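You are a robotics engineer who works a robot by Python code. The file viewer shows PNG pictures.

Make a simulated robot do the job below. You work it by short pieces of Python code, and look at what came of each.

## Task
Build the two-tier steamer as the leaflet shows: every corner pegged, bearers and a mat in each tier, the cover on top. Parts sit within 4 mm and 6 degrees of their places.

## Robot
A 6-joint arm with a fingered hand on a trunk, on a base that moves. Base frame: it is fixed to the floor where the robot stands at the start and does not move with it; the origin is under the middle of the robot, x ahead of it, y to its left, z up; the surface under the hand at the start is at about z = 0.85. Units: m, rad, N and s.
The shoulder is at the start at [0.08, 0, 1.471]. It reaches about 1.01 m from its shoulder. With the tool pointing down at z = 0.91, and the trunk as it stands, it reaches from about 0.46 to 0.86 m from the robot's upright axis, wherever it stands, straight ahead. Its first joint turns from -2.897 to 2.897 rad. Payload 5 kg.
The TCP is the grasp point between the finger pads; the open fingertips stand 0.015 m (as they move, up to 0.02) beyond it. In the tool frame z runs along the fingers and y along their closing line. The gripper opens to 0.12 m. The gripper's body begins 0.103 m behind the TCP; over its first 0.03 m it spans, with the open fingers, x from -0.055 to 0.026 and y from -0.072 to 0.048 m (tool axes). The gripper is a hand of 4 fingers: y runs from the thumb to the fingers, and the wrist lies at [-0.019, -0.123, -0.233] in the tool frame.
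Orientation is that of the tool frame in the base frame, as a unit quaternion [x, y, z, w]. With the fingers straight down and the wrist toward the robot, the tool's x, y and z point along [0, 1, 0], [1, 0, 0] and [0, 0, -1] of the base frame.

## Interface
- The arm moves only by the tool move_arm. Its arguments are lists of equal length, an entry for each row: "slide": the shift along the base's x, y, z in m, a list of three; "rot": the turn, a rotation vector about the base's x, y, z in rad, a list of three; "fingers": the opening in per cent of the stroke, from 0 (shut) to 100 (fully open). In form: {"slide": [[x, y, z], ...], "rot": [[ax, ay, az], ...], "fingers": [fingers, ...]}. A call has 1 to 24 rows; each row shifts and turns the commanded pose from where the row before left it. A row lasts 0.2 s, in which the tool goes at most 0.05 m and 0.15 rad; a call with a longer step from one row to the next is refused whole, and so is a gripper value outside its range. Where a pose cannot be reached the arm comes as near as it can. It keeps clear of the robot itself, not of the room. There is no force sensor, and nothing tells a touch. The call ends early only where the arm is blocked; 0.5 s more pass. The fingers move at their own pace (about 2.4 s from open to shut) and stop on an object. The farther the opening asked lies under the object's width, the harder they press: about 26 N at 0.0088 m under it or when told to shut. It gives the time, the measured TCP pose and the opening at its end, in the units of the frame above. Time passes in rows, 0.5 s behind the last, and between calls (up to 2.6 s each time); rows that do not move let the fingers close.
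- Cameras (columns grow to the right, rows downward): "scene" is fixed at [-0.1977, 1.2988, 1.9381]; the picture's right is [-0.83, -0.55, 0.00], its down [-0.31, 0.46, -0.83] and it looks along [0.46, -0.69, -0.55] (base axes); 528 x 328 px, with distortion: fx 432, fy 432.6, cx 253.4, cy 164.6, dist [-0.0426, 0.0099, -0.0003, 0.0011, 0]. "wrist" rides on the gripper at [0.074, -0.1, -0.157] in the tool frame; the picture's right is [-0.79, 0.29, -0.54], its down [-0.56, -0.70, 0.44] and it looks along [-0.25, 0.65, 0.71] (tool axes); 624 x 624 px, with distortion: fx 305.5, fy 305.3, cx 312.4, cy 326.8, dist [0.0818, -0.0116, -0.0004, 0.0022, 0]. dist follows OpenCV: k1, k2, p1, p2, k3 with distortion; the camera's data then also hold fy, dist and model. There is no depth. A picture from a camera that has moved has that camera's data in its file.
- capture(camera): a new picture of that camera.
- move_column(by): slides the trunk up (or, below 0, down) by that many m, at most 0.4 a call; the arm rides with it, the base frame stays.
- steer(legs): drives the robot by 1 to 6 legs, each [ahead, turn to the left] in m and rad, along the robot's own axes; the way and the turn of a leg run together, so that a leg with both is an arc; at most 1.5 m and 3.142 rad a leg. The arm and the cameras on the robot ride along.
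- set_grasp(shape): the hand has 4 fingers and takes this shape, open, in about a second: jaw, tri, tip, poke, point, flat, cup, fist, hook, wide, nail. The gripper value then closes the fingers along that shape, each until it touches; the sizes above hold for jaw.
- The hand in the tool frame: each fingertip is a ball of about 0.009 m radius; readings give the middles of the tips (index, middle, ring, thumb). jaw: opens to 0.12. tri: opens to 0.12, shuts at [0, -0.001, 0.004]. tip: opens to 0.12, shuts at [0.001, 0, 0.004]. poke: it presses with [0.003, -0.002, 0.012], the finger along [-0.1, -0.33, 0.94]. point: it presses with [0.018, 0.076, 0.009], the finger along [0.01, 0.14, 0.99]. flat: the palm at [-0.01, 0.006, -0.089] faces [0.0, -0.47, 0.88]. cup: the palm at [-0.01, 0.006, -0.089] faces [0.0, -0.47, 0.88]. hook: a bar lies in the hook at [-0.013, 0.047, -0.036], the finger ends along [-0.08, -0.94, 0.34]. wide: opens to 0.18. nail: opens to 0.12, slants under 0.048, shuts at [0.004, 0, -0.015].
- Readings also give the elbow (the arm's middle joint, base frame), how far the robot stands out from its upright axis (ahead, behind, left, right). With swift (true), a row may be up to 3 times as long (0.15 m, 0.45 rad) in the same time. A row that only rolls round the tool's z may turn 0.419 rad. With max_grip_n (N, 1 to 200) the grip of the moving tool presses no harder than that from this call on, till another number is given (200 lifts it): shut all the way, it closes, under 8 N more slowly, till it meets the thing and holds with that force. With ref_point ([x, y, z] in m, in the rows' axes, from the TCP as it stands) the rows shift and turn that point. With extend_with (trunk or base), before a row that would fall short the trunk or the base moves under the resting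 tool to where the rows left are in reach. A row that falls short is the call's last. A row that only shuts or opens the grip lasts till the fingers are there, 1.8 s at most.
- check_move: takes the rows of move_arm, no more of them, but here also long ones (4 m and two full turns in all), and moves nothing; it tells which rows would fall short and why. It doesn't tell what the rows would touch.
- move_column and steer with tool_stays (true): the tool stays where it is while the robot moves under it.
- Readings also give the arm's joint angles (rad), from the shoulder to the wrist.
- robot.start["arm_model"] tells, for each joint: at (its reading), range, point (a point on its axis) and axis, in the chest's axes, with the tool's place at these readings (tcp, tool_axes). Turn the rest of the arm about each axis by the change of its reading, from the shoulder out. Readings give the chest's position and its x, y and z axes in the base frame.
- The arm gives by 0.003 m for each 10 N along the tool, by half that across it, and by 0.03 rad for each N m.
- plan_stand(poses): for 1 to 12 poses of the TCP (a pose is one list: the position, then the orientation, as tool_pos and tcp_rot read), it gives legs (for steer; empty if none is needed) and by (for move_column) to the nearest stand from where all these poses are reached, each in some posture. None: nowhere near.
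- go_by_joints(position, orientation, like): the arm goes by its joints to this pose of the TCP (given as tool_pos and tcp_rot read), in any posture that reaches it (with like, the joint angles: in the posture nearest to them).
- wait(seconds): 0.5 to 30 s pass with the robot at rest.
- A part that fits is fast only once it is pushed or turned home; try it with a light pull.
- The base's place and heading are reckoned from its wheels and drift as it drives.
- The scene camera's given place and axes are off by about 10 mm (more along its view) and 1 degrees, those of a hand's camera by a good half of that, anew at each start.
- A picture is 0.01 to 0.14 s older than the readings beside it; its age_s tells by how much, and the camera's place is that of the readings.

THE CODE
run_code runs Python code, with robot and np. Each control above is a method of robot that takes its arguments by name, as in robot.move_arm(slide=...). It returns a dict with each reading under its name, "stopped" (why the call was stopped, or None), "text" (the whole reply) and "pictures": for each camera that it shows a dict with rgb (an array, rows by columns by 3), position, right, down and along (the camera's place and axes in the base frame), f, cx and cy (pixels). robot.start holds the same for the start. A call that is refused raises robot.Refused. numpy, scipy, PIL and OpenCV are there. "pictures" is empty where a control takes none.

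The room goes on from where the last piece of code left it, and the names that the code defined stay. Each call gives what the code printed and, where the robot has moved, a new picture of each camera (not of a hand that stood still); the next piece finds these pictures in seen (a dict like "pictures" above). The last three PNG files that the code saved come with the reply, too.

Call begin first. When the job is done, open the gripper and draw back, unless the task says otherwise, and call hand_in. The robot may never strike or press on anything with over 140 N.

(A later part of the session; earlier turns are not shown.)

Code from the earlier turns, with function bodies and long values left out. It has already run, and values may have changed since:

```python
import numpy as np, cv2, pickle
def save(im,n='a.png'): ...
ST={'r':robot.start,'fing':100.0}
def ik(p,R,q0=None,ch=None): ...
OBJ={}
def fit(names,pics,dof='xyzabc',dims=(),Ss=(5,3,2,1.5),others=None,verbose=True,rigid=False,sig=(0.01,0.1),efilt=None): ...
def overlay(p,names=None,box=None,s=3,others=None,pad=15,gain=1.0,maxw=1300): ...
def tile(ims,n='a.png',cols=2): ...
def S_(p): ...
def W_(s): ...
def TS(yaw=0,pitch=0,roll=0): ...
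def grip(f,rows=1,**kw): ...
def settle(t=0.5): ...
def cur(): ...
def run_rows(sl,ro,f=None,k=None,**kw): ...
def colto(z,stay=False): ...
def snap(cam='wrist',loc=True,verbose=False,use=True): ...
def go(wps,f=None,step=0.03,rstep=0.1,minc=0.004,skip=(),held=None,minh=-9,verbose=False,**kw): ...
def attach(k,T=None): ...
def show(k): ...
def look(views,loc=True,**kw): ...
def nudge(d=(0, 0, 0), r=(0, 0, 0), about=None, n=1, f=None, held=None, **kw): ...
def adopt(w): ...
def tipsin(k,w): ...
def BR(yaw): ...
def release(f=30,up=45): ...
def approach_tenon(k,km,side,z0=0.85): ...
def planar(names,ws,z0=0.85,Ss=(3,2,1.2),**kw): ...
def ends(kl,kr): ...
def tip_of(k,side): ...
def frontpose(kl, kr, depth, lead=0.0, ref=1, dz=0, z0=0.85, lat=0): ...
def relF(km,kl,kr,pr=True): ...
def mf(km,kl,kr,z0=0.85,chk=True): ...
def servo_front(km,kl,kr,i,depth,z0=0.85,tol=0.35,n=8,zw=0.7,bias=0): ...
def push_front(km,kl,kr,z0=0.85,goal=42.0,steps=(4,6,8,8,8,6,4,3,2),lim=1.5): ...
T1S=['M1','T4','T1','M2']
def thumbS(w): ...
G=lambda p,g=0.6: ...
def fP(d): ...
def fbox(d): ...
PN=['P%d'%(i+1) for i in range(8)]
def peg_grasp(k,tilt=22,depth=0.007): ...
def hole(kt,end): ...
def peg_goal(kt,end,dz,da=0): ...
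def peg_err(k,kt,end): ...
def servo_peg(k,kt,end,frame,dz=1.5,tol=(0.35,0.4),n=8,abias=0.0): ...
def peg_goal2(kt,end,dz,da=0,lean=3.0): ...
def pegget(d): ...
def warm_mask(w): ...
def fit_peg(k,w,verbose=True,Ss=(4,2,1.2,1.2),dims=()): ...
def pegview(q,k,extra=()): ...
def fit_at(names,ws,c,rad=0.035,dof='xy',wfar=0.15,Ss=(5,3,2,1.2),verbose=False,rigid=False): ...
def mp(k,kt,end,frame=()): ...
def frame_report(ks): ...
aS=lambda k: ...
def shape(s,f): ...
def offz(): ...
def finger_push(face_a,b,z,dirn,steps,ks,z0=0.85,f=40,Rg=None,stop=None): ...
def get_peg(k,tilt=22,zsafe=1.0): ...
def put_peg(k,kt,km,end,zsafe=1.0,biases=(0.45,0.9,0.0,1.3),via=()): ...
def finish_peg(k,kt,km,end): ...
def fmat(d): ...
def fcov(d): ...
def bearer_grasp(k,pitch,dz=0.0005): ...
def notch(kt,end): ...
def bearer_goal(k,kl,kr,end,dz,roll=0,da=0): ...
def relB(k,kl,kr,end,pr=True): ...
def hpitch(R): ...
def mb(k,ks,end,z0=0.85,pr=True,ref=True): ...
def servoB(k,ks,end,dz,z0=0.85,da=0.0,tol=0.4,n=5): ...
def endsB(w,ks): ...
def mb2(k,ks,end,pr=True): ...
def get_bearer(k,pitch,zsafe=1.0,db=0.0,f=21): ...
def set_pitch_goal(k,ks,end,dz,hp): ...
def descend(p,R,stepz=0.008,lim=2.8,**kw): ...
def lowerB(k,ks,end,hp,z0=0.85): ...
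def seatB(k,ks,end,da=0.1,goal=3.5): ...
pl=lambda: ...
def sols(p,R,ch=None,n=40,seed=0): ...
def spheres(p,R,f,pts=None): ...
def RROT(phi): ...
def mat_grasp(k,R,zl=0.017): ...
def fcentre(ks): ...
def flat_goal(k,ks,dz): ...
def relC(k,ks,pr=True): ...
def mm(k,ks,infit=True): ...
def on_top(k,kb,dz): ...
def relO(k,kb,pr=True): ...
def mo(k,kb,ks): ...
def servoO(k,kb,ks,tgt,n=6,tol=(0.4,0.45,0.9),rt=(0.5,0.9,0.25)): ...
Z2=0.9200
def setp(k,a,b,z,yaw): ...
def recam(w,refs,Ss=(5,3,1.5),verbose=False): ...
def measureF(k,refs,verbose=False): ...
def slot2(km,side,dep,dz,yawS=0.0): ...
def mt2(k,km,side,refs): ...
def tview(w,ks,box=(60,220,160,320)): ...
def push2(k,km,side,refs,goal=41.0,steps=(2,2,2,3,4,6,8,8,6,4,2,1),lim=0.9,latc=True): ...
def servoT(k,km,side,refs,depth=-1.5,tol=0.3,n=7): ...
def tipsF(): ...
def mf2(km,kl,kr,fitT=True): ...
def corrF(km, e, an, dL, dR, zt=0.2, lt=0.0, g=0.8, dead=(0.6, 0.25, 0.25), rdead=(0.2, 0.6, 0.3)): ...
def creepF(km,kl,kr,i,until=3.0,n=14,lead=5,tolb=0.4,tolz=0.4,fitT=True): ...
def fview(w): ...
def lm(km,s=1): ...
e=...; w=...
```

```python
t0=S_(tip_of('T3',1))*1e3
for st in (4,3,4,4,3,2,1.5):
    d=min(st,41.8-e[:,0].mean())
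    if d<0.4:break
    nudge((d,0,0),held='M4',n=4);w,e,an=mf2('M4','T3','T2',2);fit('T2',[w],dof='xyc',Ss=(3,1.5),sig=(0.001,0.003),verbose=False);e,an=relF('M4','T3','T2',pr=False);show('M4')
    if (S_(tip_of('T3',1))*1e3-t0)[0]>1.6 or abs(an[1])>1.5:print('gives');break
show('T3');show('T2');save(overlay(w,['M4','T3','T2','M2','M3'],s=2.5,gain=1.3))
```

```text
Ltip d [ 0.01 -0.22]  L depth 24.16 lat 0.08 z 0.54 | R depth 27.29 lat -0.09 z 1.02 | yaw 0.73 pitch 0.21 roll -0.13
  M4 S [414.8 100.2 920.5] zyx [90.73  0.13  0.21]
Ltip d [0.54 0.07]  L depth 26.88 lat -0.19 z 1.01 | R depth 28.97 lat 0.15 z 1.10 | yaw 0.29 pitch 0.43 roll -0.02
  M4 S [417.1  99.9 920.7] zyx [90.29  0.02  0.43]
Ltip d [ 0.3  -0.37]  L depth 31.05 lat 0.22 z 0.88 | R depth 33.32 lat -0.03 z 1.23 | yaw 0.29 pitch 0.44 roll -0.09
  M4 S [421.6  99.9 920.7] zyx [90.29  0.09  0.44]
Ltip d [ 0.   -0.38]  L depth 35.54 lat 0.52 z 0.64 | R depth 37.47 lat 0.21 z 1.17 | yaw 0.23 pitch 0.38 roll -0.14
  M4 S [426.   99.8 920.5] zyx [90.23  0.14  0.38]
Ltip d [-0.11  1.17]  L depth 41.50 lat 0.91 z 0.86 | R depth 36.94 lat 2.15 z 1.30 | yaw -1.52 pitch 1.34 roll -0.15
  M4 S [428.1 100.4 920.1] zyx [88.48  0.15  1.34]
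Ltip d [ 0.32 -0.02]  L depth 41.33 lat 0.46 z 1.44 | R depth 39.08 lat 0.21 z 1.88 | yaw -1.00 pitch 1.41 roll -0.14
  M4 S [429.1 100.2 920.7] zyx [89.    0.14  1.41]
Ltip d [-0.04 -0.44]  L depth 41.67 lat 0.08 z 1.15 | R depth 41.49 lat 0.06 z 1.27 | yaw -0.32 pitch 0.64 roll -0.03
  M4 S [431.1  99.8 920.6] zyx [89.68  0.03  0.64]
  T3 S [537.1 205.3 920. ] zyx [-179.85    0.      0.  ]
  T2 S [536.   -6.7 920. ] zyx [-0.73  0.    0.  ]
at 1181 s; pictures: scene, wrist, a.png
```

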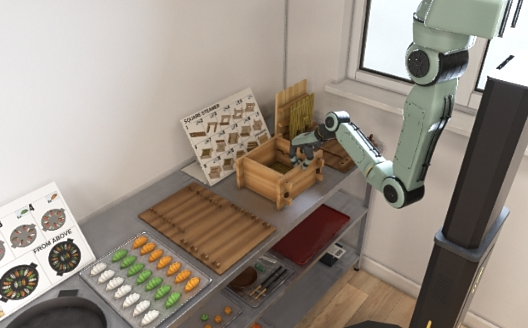

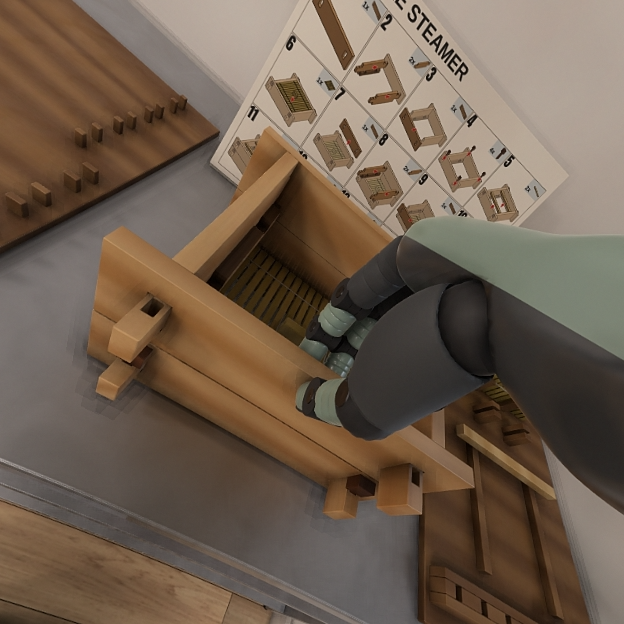

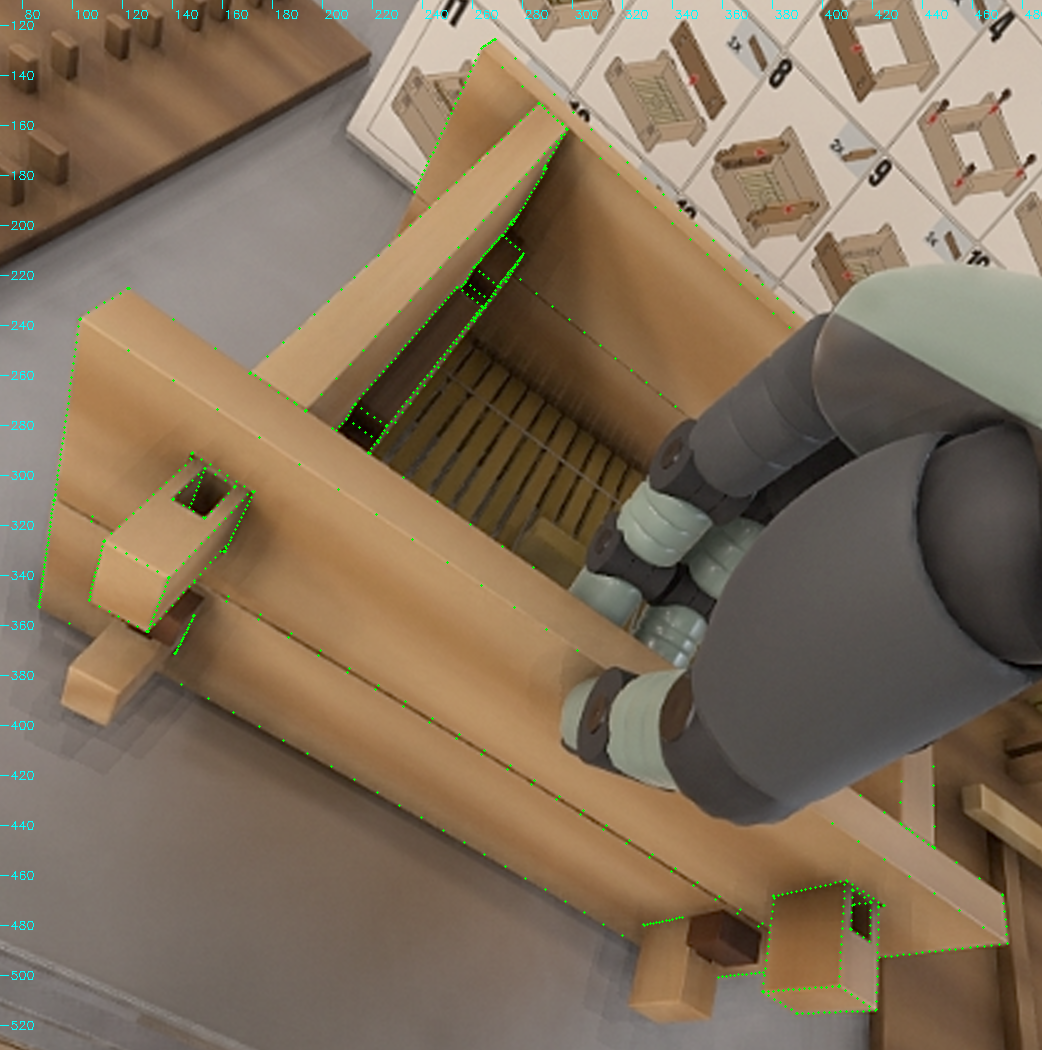

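```python
nudge((0.3,0,-0.6),held='M4',n=2)
run_rows(np.zeros((7,3)),np.zeros((7,3)),[7,10,13,16,20,25,30],k=0);grip(30,2);nudge((0,0,35),n=5)
T2S=['M3','T3','T2','M4'];setp('T2',535.7,-5.3,920,-0.05)
VU=[([0.42,0.10,1.07],TS(-15,10)),([0.43,-0.04,1.07],TS(0,5)),([0.54,-0.06,1.07],TS(-40)),([0.66,0.0,1.07],TS(-55)),([0.66,0.16,1.06],TS(-50))]
ws=look(VU);print([q['nL'] for q in ws]);planar(T2S,ws,Z2,Ss=(4,3,2,1.2));frame_report(T2S);fit(T1S,ws,dof='xyc',Ss=(2,1.2),rigid=True)
tile([overlay(q,T2S,s=1.3,gain=1.3) for q in ws[:4]],'b.png')
```

```text
[141, 139, 91, 110, 164]
fit n 2275 med 0.178 inl 0.93 sd [0.07 0.11 0.04]
  M3 S [642.7 100.3 920. ] zyx [89.66  0.    0.  ]
  T3 S [537.7 205.5 920. ] zyx [-179.96    0.      0.  ]
  T2 S [536.5  -4.8 920. ] zyx [-0.15  0.    0.  ]
  M4 S [432.1 100.7 920. ] zyx [89.6  0.   0. ]
  tip depth 41.03 lat 0.48 z 0.00 | yaw 0.38 pitch 0.00 roll 0.00
  tip depth 41.10 lat -0.31 z 0.00 | yaw 0.19 pitch 0.00 roll 0.00
  L depth 41.85 lat 0.48 z 0.20 | R depth 41.57 lat 0.35 z 0.20 | yaw -0.40 pitch 0.00 roll 0.00
fit n 537 med 0.129 inl 0.9 sd [0.08 0.08 0.04]
  M1 S [641.1  99.8 850. ] zyx [89.95  0.    0.  ]
  T4 S [536.1 204.9 850. ] zyx [179.81   0.     0.  ]
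  T1 S [535.5  -5.2 850. ] zyx [-0.01  0.    0.  ]
  M2 S [430.5  99.9 850. ] zyx [89.62  0.    0.  ]
at 1197 s; pictures: scene, wrist, b.png
```

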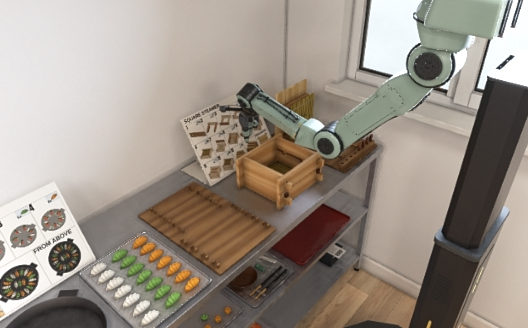

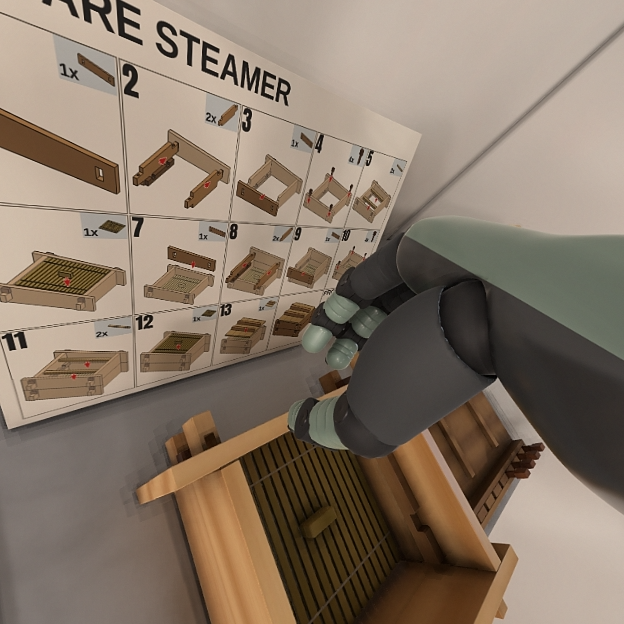

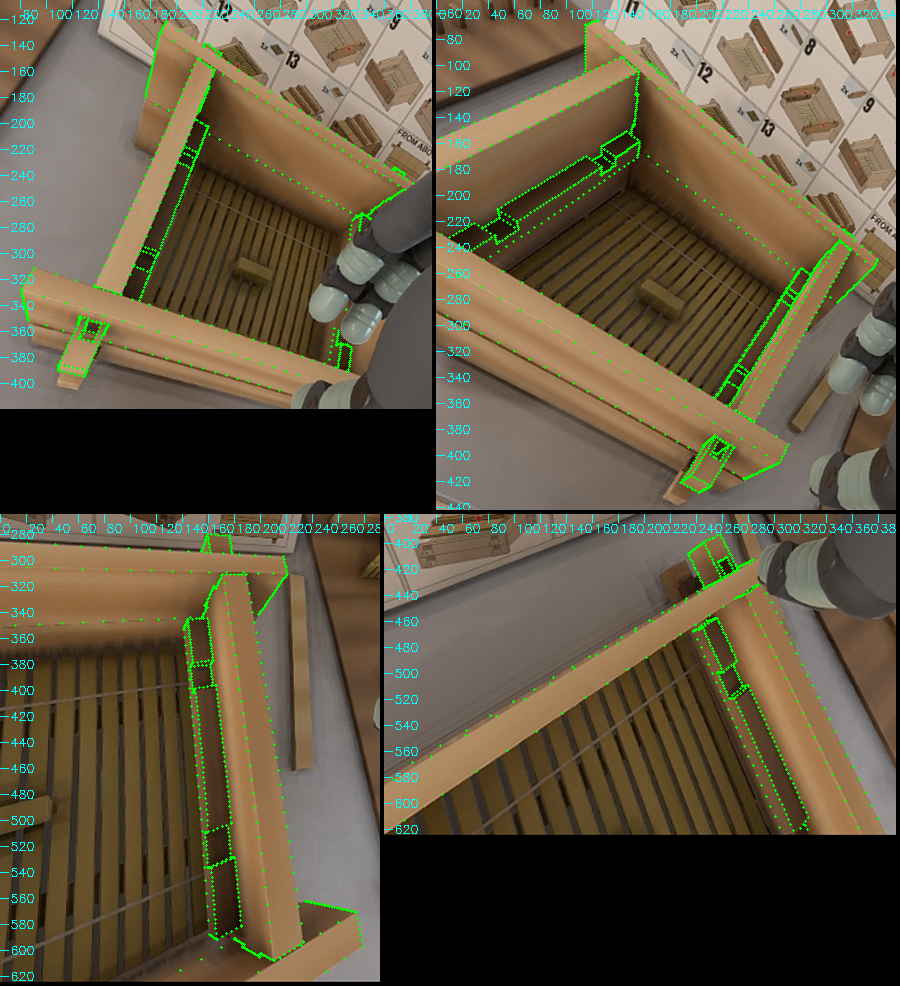

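```python
def get_peg2(k,tilt=22,zs=1.07):
    if ST['r']['shape']!='tip':shape('tip',22)
    elif ST['fing']!=22:grip(22)
    gp,Rg=peg_grasp(k,tilt);p,R=cur();print('ik',ik(gp,Rg)[1])
    go([(np.r_[p[:2],max(p[2],zs)],None),(W_([0.42,-0.12,zs]),Rg),(np.r_[gp[:2],0.98]+W_([0,0.04,0]),Rg),(gp+[0,0,0.03],Rg)],verbose=True);settle();w=snap();adopt(w)
    rest=[n for n in PN if n>=k][:3];b=OBJ[k]['p'].copy()
    fit(rest,[w],dof='xy',rigid=True,Ss=(3,2,1.2),others=['rail'],verbose=False);print('  peg seen shifted',(S_(OBJ[k]['p']-b)*1e3).round(2),'nL',w['nL'])
    gp,Rg=peg_grasp(k,tilt);descend(gp,Rg,stepz=0.015);settle();w=snap();tipsin(k,w)
    grip(2,max_grip_n=200);grip(2,3);settle();w=snap();attach(k,(w['T'],w['TR']));adopt(w);OBJ[k]['hp'][1]=0.001
    nudge((0,0,28),n=7,held=k);nudge((0,0,22),n=2,held=k)
    go([(W_([0.362,-0.12,0.96]),None),(W_([0.358,-0.10,0.925]),None)],held=k,minh=0.003,minc=0.008,verbose=True);settle();w=snap();adopt(w);q=fit_peg(k,w);q=fit_peg(k,w,Ss=(1.5,1.2));tipsin(k,w)
    return q
go([(W_([0.55,0.10,1.08]),TS(0))]);colto(1.53)
q=get_peg2('P5');save(pegview(q,'P5'))
```

```text
ik 1.044323223704677
  plan [ 550.   99. 1070.] marg 0.50 dq 0.03 clear 90 ('T2', 6)
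  plan [ 420. -120. 1070.] marg 0.49 dq 0.04 clear 66 ('T2', 0)
  plan [ 393. -259.  980.] marg 0.60 dq 0.06 clear 62 ('P5', 9)
  plan [ 393. -299.  941.] marg 0.88 dq 0.08 clear 17 ('P5', 0)
  peg seen shifted [0.75 0.23 0.  ] nL 2
tips in P5 [array([ -0. , -21.8,  -7.5]), array([10. ,  3.8, 52.9]), array([-5.4,  7.8, 69.3]), array([-1.3, 22. , -7.5])]
  plan [ 362. -120.  960.] marg 0.68 dq 0.07 clear 46 ('M4', 23) held 30 rail
  plan [ 358. -100.  925.] marg 0.69 dq 0.04 clear 29 ('M4', 23) held 25 table
  peg in-hand change [-0.07  1.35  0.02] ang [ 4.4 -0.2  2.6] tip(tool) [18.68 -1.58 46.82] med 0.13
  peg in-hand change [ 0.    0.04 -0.  ] ang [ 4.5 -0.2  2.8] tip(tool) [18.68 -1.6  46.82] med 0.11
tips in P5 [array([  1.8, -10.4,  -8.5]), array([16. ,  9.9, 63.6]), array([ 0.2, 14.1, 80.7]), array([-0.2, 12.4, -7.1])]
at 1220 s; pictures: scene, wrist, a.png
```

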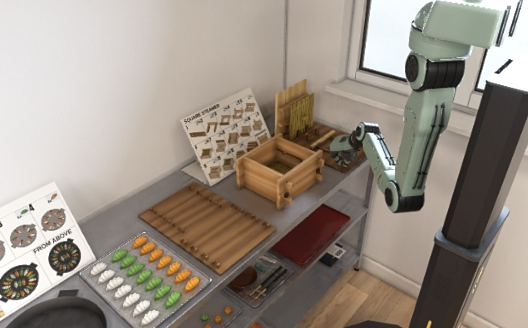

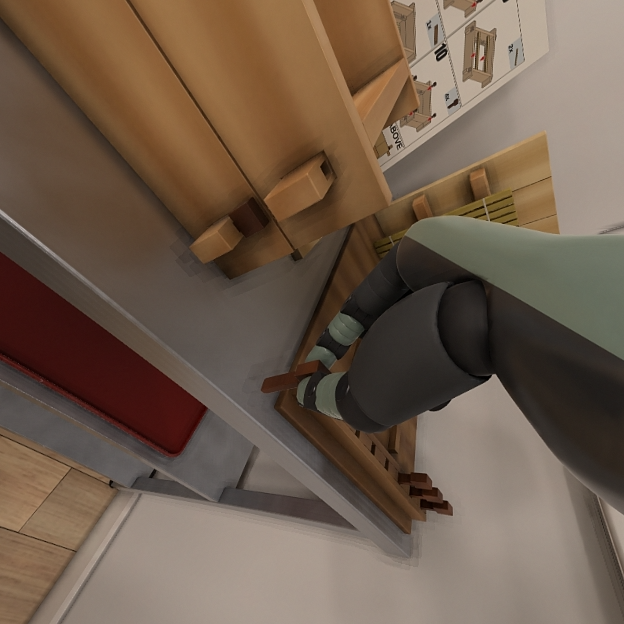

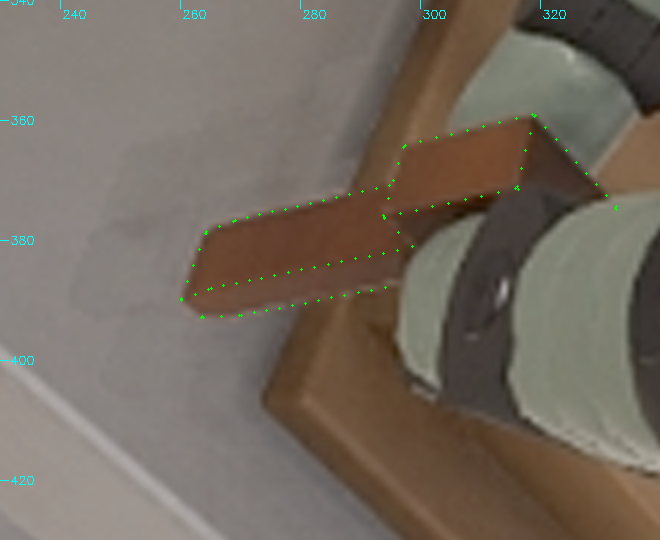

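```python
PEGS2={}
ok=put_peg('P5','T2','M3',1,zsafe=1.07);print(ok)
```

```text
nL 120 hole moved [-0.09 -0.13  0.  ]  tip-hole [ 3.17 -0.27 23.35] ang [ 3.2 -0.1  0.2]
  nL 113 hole moved [ 0.01 -0.12  0.  ]  tip-hole [0.91 0.51 5.28] ang [ 3.   0.3 -0.3]
  nL 112 hole moved [ 0.   -0.08  0.  ]  tip-hole [-0.25  0.57  3.05] ang [ 3.   0.3 -0.3]
  nL 112 hole moved [-0.01 -0.04  0.  ]  tip-hole [-0.06  0.57  1.96] ang [ 3.   0.3 -0.3]
  nL 112 hole moved [-0.02  0.02  0.  ]  tip-hole [-0.07  0.57  1.9 ] ang [ 3.   0.3 -0.3]
  nL 111 hole moved [-0.22  0.16  0.  ]  tip-hole [-0.93  0.46  1.58] ang [ 2.9  0.3 -0.3]
  nL 111 hole moved [-0.03  0.02  0.  ]  tip-hole [-0.91  0.43  1.6 ] ang [ 2.9  0.3 -0.3]
  tip-hole [-0.5   0.43  1.6 ] ang [ 2.9  0.3 -0.3]
  nL 109 hole moved [-1.34  0.19  0.  ]  tip-hole [1.45 0.3  0.2 ] ang [ 2.9  0.3 -0.3]
  nL 111 hole moved [-0.31  0.08  0.  ]  tip-hole [ 1.27  1.03 -0.42] ang [ 3.   0.3 -0.3]
blocked
  nL 112 hole moved [-0.12 -0.04  0.  ]  tip-hole [1.54 0.73 1.53] ang [ 3.   0.3 -0.3]
  nL 111 hole moved [-0.03  0.18  0.  ]  tip-hole [-0.57 -0.12  1.43] ang [ 3.   0.3 -0.3]
  tip-hole [-0.57 -0.12  1.43] ang [ 3.   0.3 -0.3]
  nL 111 hole moved [ 0.02 -0.07  0.  ]  tip-hole [-0.34 -0.12 -0.74] ang [ 3.   0.3 -0.3]
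  nL 109 hole moved [0.   0.08 0.  ]  tip-hole [-0.2  -0.35 -2.48] ang [ 3.   0.3 -0.3]
  nL 106 hole moved [-0.02  0.15  0.  ]  tip-hole [-0.07 -0.49 -4.32] ang [ 3.   0.3 -0.3]
True
at 1240 s; pictures: scene, wrist, a.png
```

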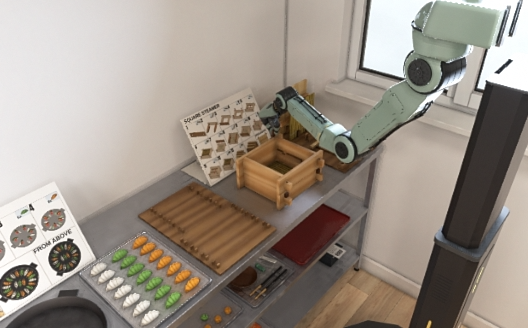

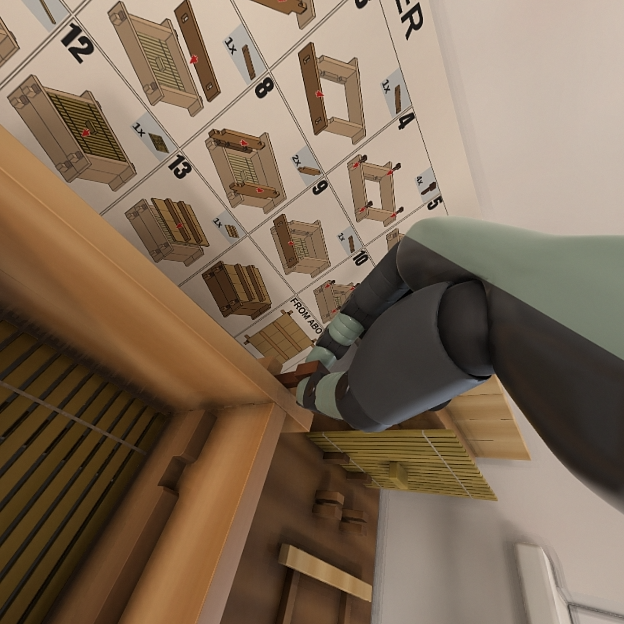

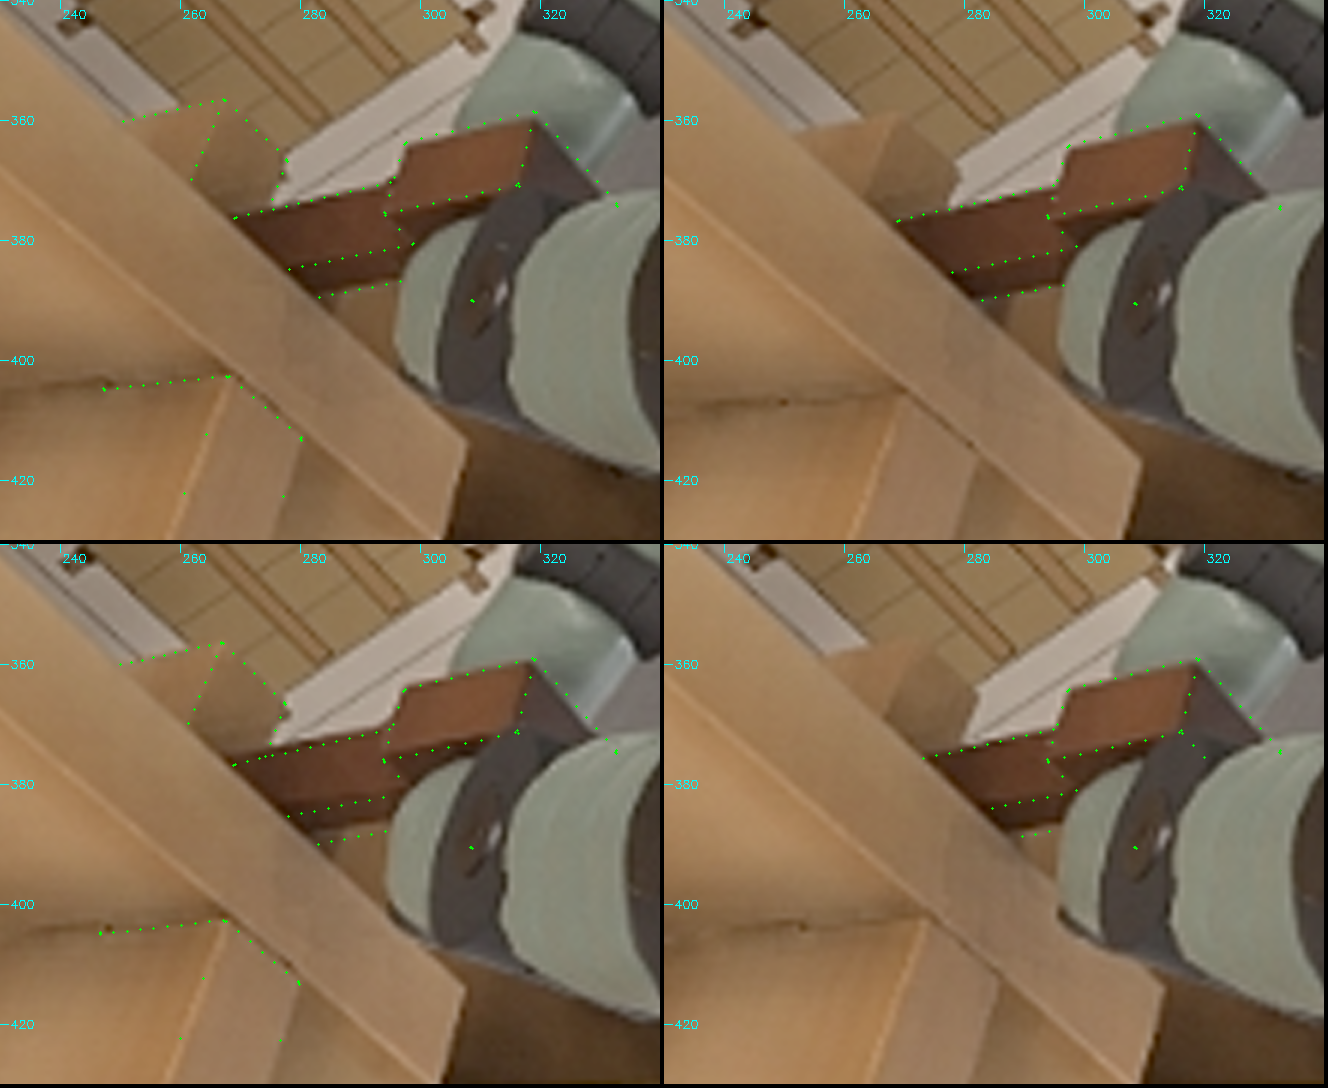

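```python
w=finish_peg('P5','T2','M3',1);PEGS2['P5']=('T2','M3',1)
```

```text
nL 105 hole moved [-0.04 -0.13  0.  ]  tip-hole [ 0.11 -0.23 -8.3 ] ang [0.9 0.  0. ]
  tip-hole [ -0.55   0.42 -12.79] ang [ 0.1 -0.2  0. ]
at 1248 s; pictures: scene, wrist, b.png
```

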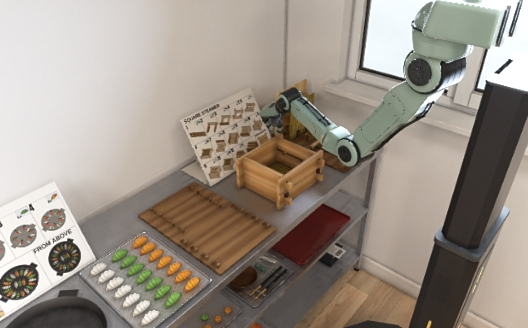

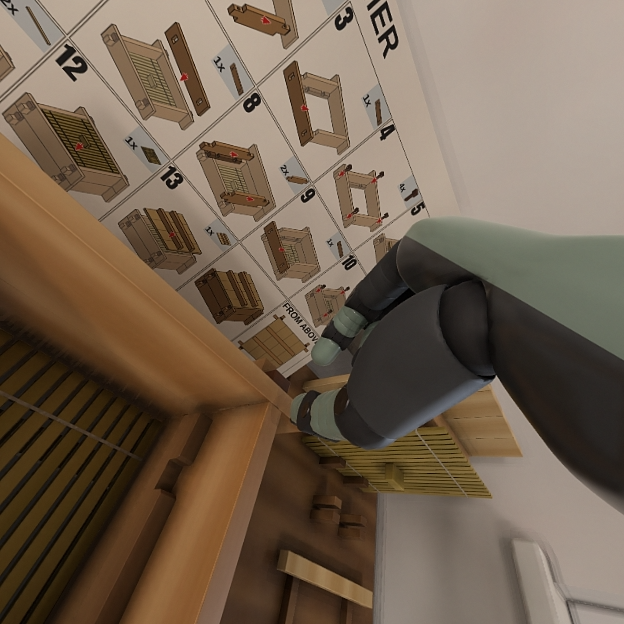

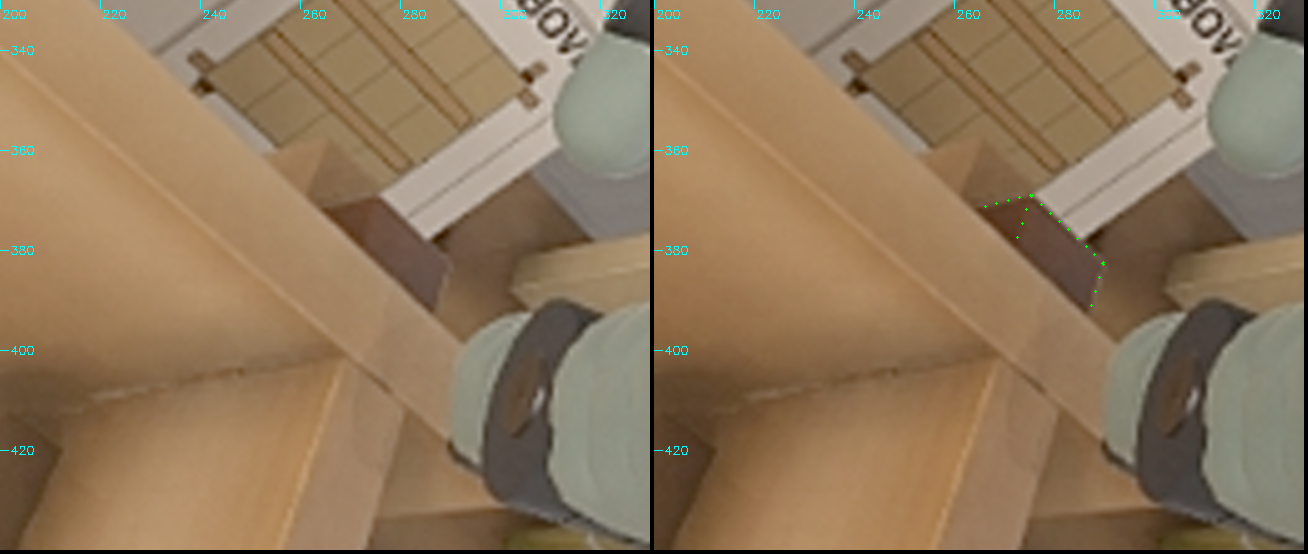

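```python
def refr(views=VU[:1]+VU[2:5:2],pr=True):
    p,R=cur();go([(np.r_[p[:2],max(p[2],1.06)],None)])
    ws=look(views)
    for k in T2S: OBJ[k]['p'],OBJ[k]['R']=SAV[k][0].copy(),SAV[k][1].copy()
    fit(T2S,ws,dof='xyc',rigid=True,Ss=(6,4,2),verbose=False);planar(T2S,ws,Z2,Ss=(3,2,1.2),verbose=pr)
    if pr:frame_report(T2S)
    for k in T2S:SAV[k]=(OBJ[k]['p'].copy(),OBJ[k]['R'].copy())
    for k,(kt,km,end) in PEGS2.items():OBJ[k]['p'],OBJ[k]['R']=peg_goal(kt,end,-0.036)
    return ws
SAV={}
for k,v in {'M3':(642.7,100.3,920,89.66),'T3':(537.7,205.5,920,180.04),'T2':(536.5,-4.8,920,-0.15),'M4':(432.1,100.7,920,89.6)}.items():
    setp(k,*v);SAV[k]=(OBJ[k]['p'].copy(),OBJ[k]['R'].copy())
ws=refr([VU[3],VU[4],VU[0]])
q=get_peg2('P6');save(pegview(q,'P6'),'b.png')
ok=put_peg('P6','T3','M3',1,zsafe=1.07);print(ok)
```

```text
fit n 1231 med 0.155 inl 0.93 sd [0.11 0.13 0.05]
  M3 S [640.8 100.7 920. ] zyx [89.05  0.    0.  ]
  T3 S [537.6 205.5 920. ] zyx [-179.98    0.      0.  ]
  T2 S [534.   -4.4 920. ] zyx [0.04 0.   0.  ]
  M4 S [429.9 100.8 920. ] zyx [89.05  0.    0.  ]
  tip depth 41.80 lat 0.42 z 0.00 | yaw 0.97 pitch 0.00 roll 0.00
  tip depth 41.65 lat 0.54 z 0.00 | yaw 0.99 pitch 0.00 roll 0.00
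  L depth 40.75 lat 0.82 z 0.20 | R depth 40.89 lat 0.81 z 0.20 | yaw -0.95 pitch 0.00 roll 0.00
ik 1.0525333362472094
  plan [ 420.  100. 1070.] marg 0.22 dq 0.00 clear 65 ('M4', 0)
  plan [ 420. -120. 1070.] marg 0.24 dq 0.07 clear 65 ('M4', 0)
  plan [ 394. -294.  980.] marg 0.60 dq 0.07 clear 62 ('P6', 9)
  plan [ 394. -334.  940.] marg 0.90 dq 0.09 clear 17 ('P6', 0)
  peg seen shifted [-0.7  -0.91  0.  ] nL 0
tips in P6 [array([  0.8, -23.3,  -8. ]), array([12.3,  3.2, 52.3]), array([-4.3,  7. , 71.3]), array([ 0.6, 22.1, -6.7])]
  plan [ 362. -120.  960.] marg 0.68 dq 0.08 clear 45 ('M4', 23) held 30 rail
  plan [ 358. -100.  925.] marg 0.70 dq 0.04 clear 28 ('M4', 23) held 25 table
  peg in-hand change [ 0.37 -0.03 -0.15] ang [ 2.6 -0.  -0.4] tip(tool) [17.63 -1.39 47.44] med 0.11
  peg in-hand change [-0.  0.  0.] ang [ 2.6 -0.  -0.4] tip(tool) [17.63 -1.4  47.44] med 0.11
tips in P6 [array([ 1.4, -9.8, -8.8]), array([17.3,  6.7, 64.1]), array([-0.5,  9.2, 81.1]), array([ 1.1, 14.1, -6.9])]
  nL 69 hole moved [-0.39 -0.14  0.  ]  tip-hole [ 5.12  1.08 24.01] ang [ 2.8  0.1 -0.1]
  nL 64 hole moved [ 0.01 -0.05  0.  ]  tip-hole [1.45 0.06 5.53] ang [ 3.1 -0.3 -0.1]
  nL 66 hole moved [-0.56  0.02  0.  ]  tip-hole [ 0.49 -0.09  2.66] ang [ 3.1 -0.2 -0.1]
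  nL 66 hole moved [-0.81  0.04  0.  ]  tip-hole [0.14 0.04 2.44] ang [ 3.1 -0.2 -0.1]
  nL 65 hole moved [-0.09 -0.07  0.  ]  tip-hole [-0.36 -0.53  2.3 ] ang [ 3.1 -0.2 -0.1]
  tip-hole [-0.36 -0.53  2.3 ] ang [ 3.1 -0.2 -0.1]
  nL 66 hole moved [ 0.01 -0.01  0.  ]  tip-hole [-0.15 -0.52  0.27] ang [ 3.1 -0.3 -0.1]
  nL 67 hole moved [ 0.15 -0.09  0.  ]  tip-hole [-0.64  0.34 -1.59] ang [ 3.1 -0.2 -0.1]
  nL 67 hole moved [-0.23  0.23  0.  ]  tip-hole [-0.09 -0.58 -3.07] ang [ 3.1 -0.2 -0.1]
True
at 1286 s; pictures: scene, wrist, b.png, a.png
```

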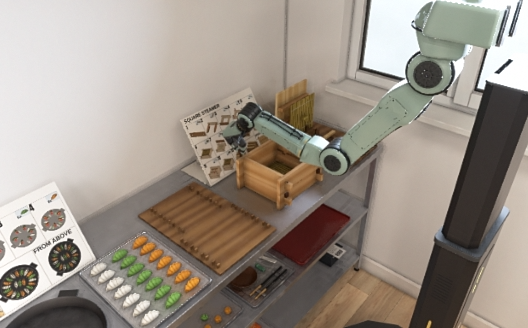

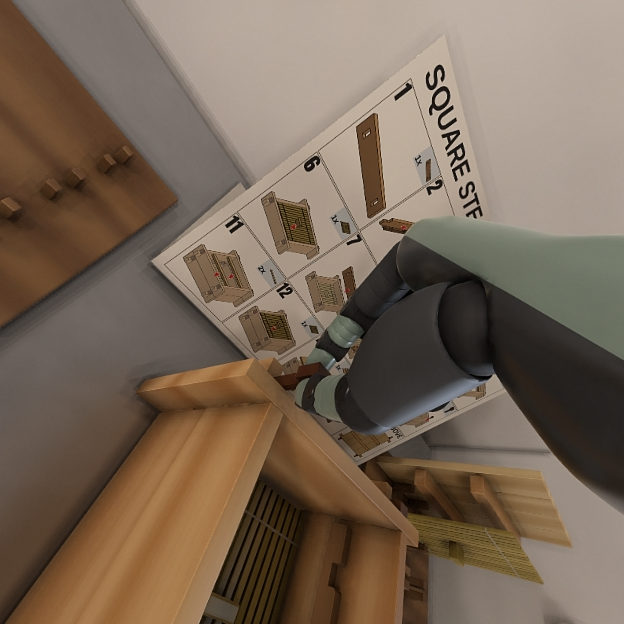

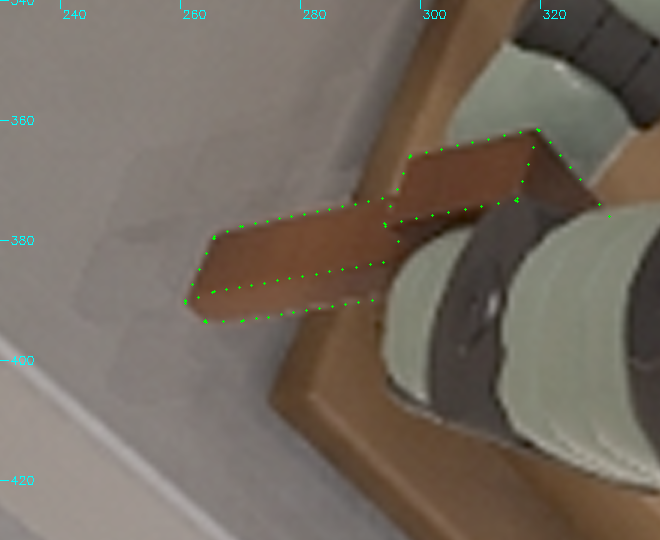

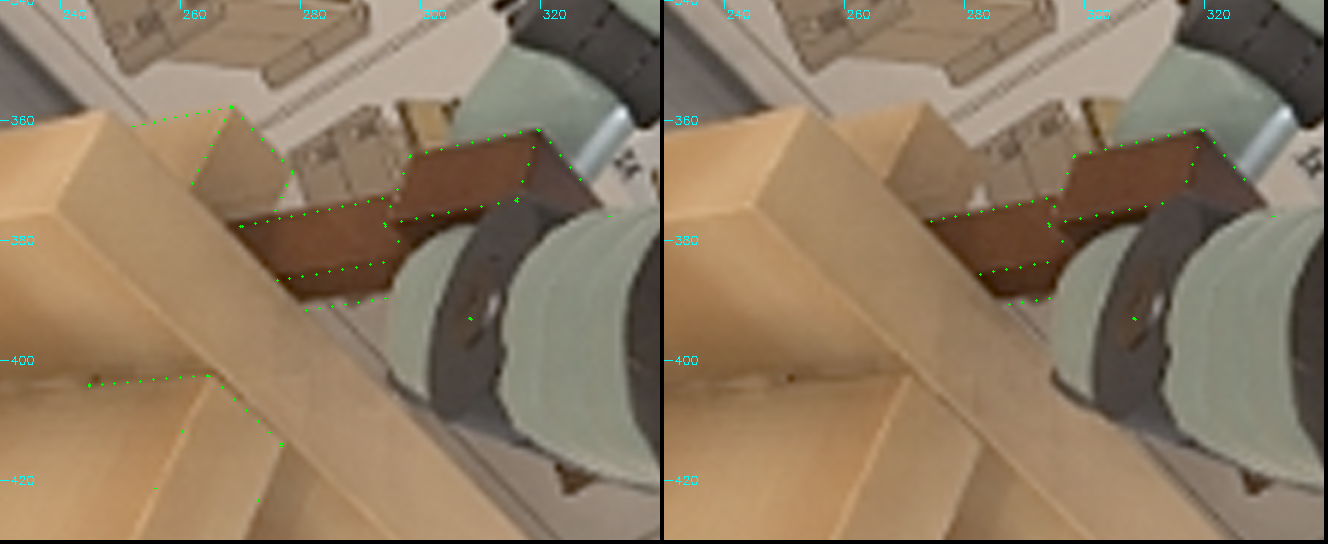

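```python
w=finish_peg('P6','T3','M3',1)
if w is not None:
    PEGS2['P6']=('T3','M3',1);ws=refr([VU[4],VU[3],VU[1],VU[0]])
    tile([overlay(q,T2S+['P5','P6'],s=1.3,gain=1.3) for q in ws],'a.png')
```

```text
nL 62 hole moved [-0.47  0.36  0.  ]  tip-hole [ 0.17 -0.13 -7.97] ang [ 1.2 -0.1 -0.1]
  tip-hole [ -0.63  -0.11 -12.66] ang [ 0.1  0.3 -0.1]
fit n 1886 med 0.162 inl 0.92 sd [0.13 0.1  0.06]
  M3 S [639.6 101.2 920. ] zyx [89.9  0.   0. ]
  T3 S [534.7 205.9 920. ] zyx [-179.72    0.      0.  ]
  T2 S [534.1  -4.4 920. ] zyx [-0.02  0.    0.  ]
  M4 S [428.8 100.5 920. ] zyx [89.76  0.    0.  ]
  tip depth 41.60 lat 0.48 z 0.00 | yaw 0.39 pitch 0.00 roll 0.00
  tip depth 41.43 lat -0.56 z 0.00 | yaw 0.09 pitch 0.00 roll 0.00
  L depth 41.27 lat 0.41 z 0.20 | R depth 40.95 lat -0.01 z 0.20 | yaw -0.24 pitch 0.00 roll 0.00
at 1305 s; pictures: scene, wrist, b.png, a.png
```

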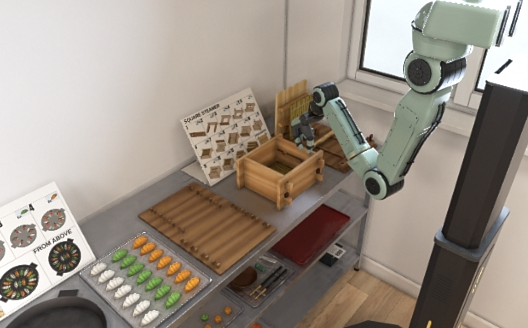

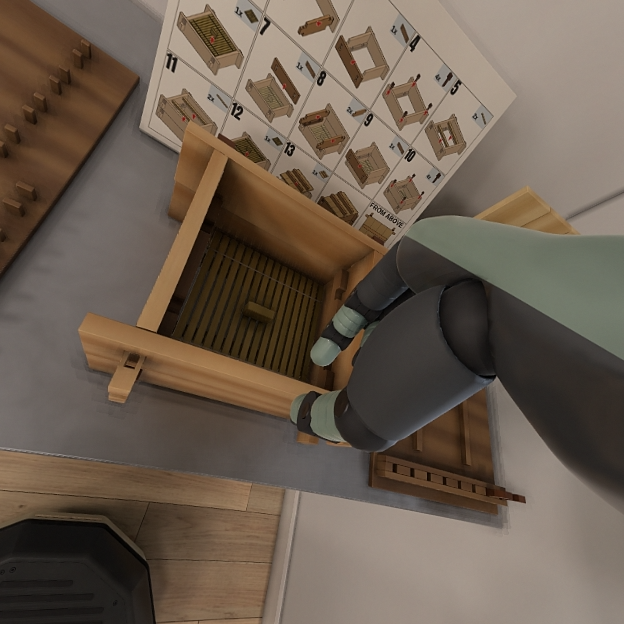

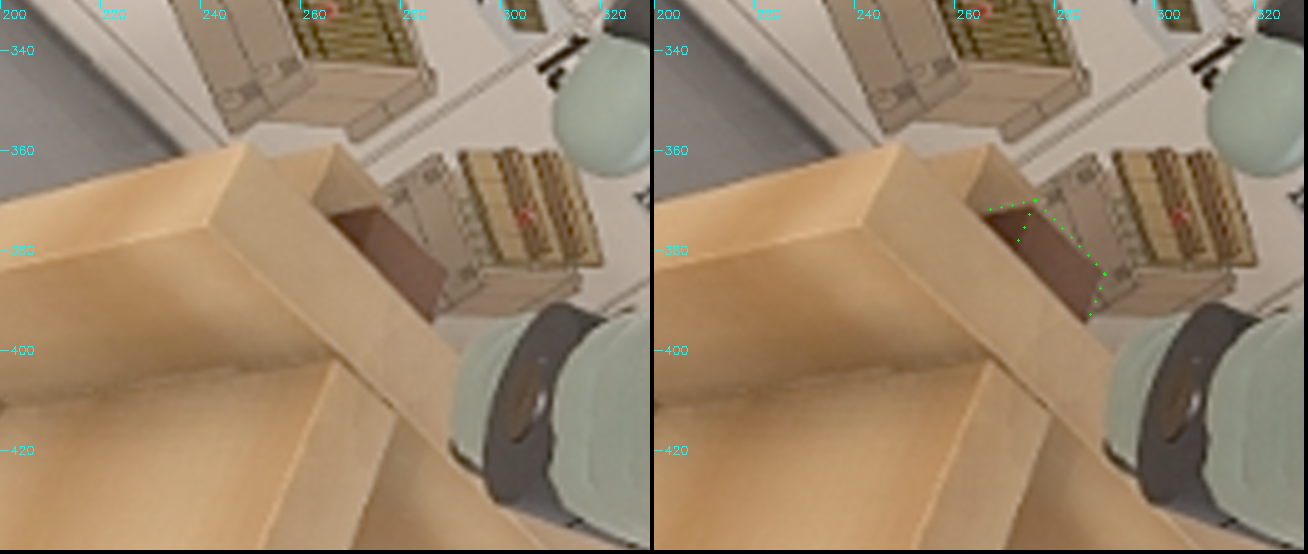

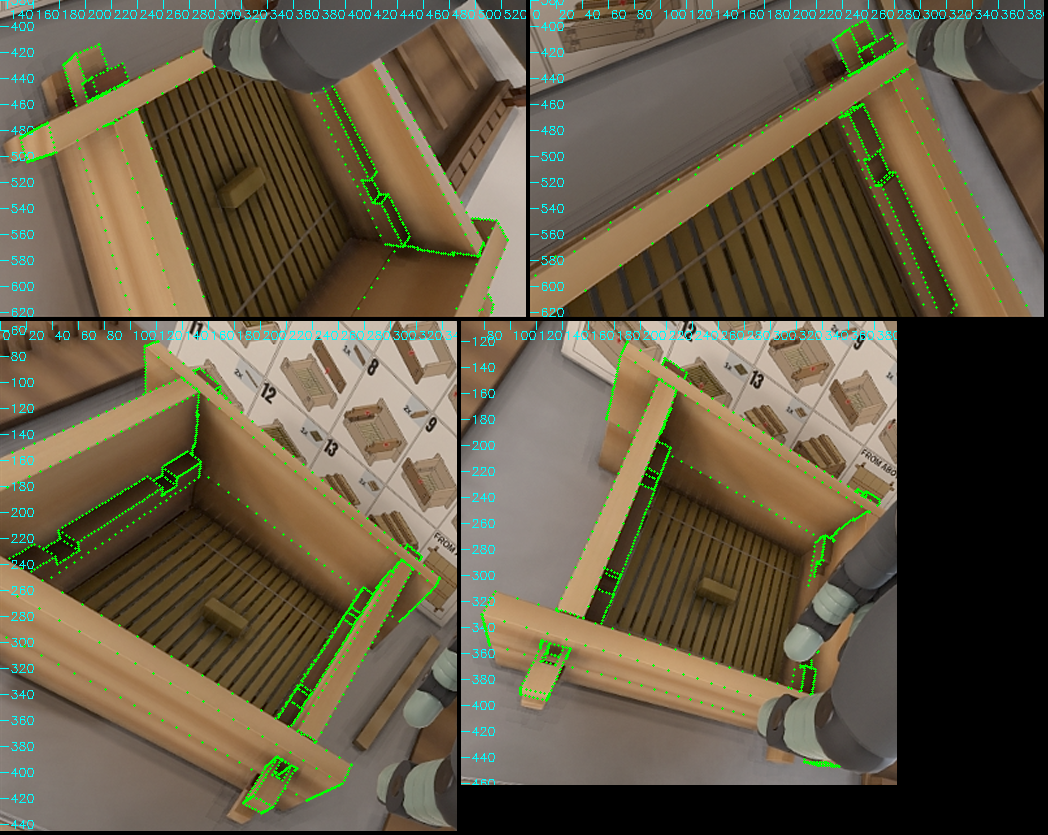

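```python
q=get_peg2('P7');save(pegview(q,'P7'),'b.png')
ok=put_peg('P7','T2','M4',-1,zsafe=1.07);print(ok)
```

```text
ik 0.8802377829968314
  plan [ 419.  100. 1070.] marg 0.22 dq 0.00 clear 64 ('M4', 0)
  plan [ 420. -120. 1070.] marg 0.24 dq 0.06 clear 64 ('M4', 0)
  plan [ 393. -330.  980.] marg 0.60 dq 0.08 clear 51 ('sill', 7)
  plan [ 393. -370.  941.] marg 0.93 dq 0.11 clear 17 ('P7', 0)
  peg seen shifted [0.37 1.26 0.  ] nL 0
tips in P7 [array([ -1. , -21.4,  -8.2]), array([11.4,  4.4, 52.4]), array([-5.7,  9.1, 70. ]), array([-0.5, 22.7, -5.9])]
  plan [ 362. -120.  960.] marg 0.68 dq 0.08 clear 39 ('sill', 8) held 29 rail
  plan [ 358. -100.  925.] marg 0.69 dq 0.04 clear 28 ('M4', 23) held 25 table
  peg in-hand change [-1.1  -2.21  0.44] ang [ 1.6 -1.5 -1.7] tip(tool) [18.06 -2.69 47.88] med 0.17
  peg in-hand change [-0.02 -0.02  0.01] ang [ 1.6 -1.5 -1.9] tip(tool) [18.08 -2.7  47.87] med 0.12
tips in P7 [array([  3.5, -10.2,  -8.5]), array([19.5,  3.6, 64.6]), array([ 2.4,  6.4, 81.1]), array([ 1.9, 13.2, -6.2])]
  nL 105 hole moved [ 0.   -0.31  0.  ]  tip-hole [-3.56  1.22 22.75] ang [-2.7 -0.3  0. ]
  nL 95 hole moved [ 0.04 -0.01  0.  ]  tip-hole [-1.23  0.38  7.1 ] ang [-3.   0.1 -0. ]
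  nL 94 hole moved [ 0.1  -0.04  0.  ]  tip-hole [ 0.6  -0.35  2.24] ang [-3.   0.1  0. ]
  tip-hole [ 0.6  -0.35  2.24] ang [-3.   0.1  0. ]
  nL 93 hole moved [-0.1   0.17  0.  ]  tip-hole [ 0.62 -0.47 -0.05] ang [-3.   0.1  0. ]
  nL 93 hole moved [ 0.01 -0.18  0.  ]  tip-hole [ 0.65 -0.51 -2.26] ang [-3.   0.1  0. ]
  nL 92 hole moved [-0.16  0.21  0.  ]  tip-hole [ 0.2  -1.23 -3.8 ] ang [-3.1  0.1 -0. ]
True
at 1331 s; pictures: scene, wrist, b.png, a.png
```

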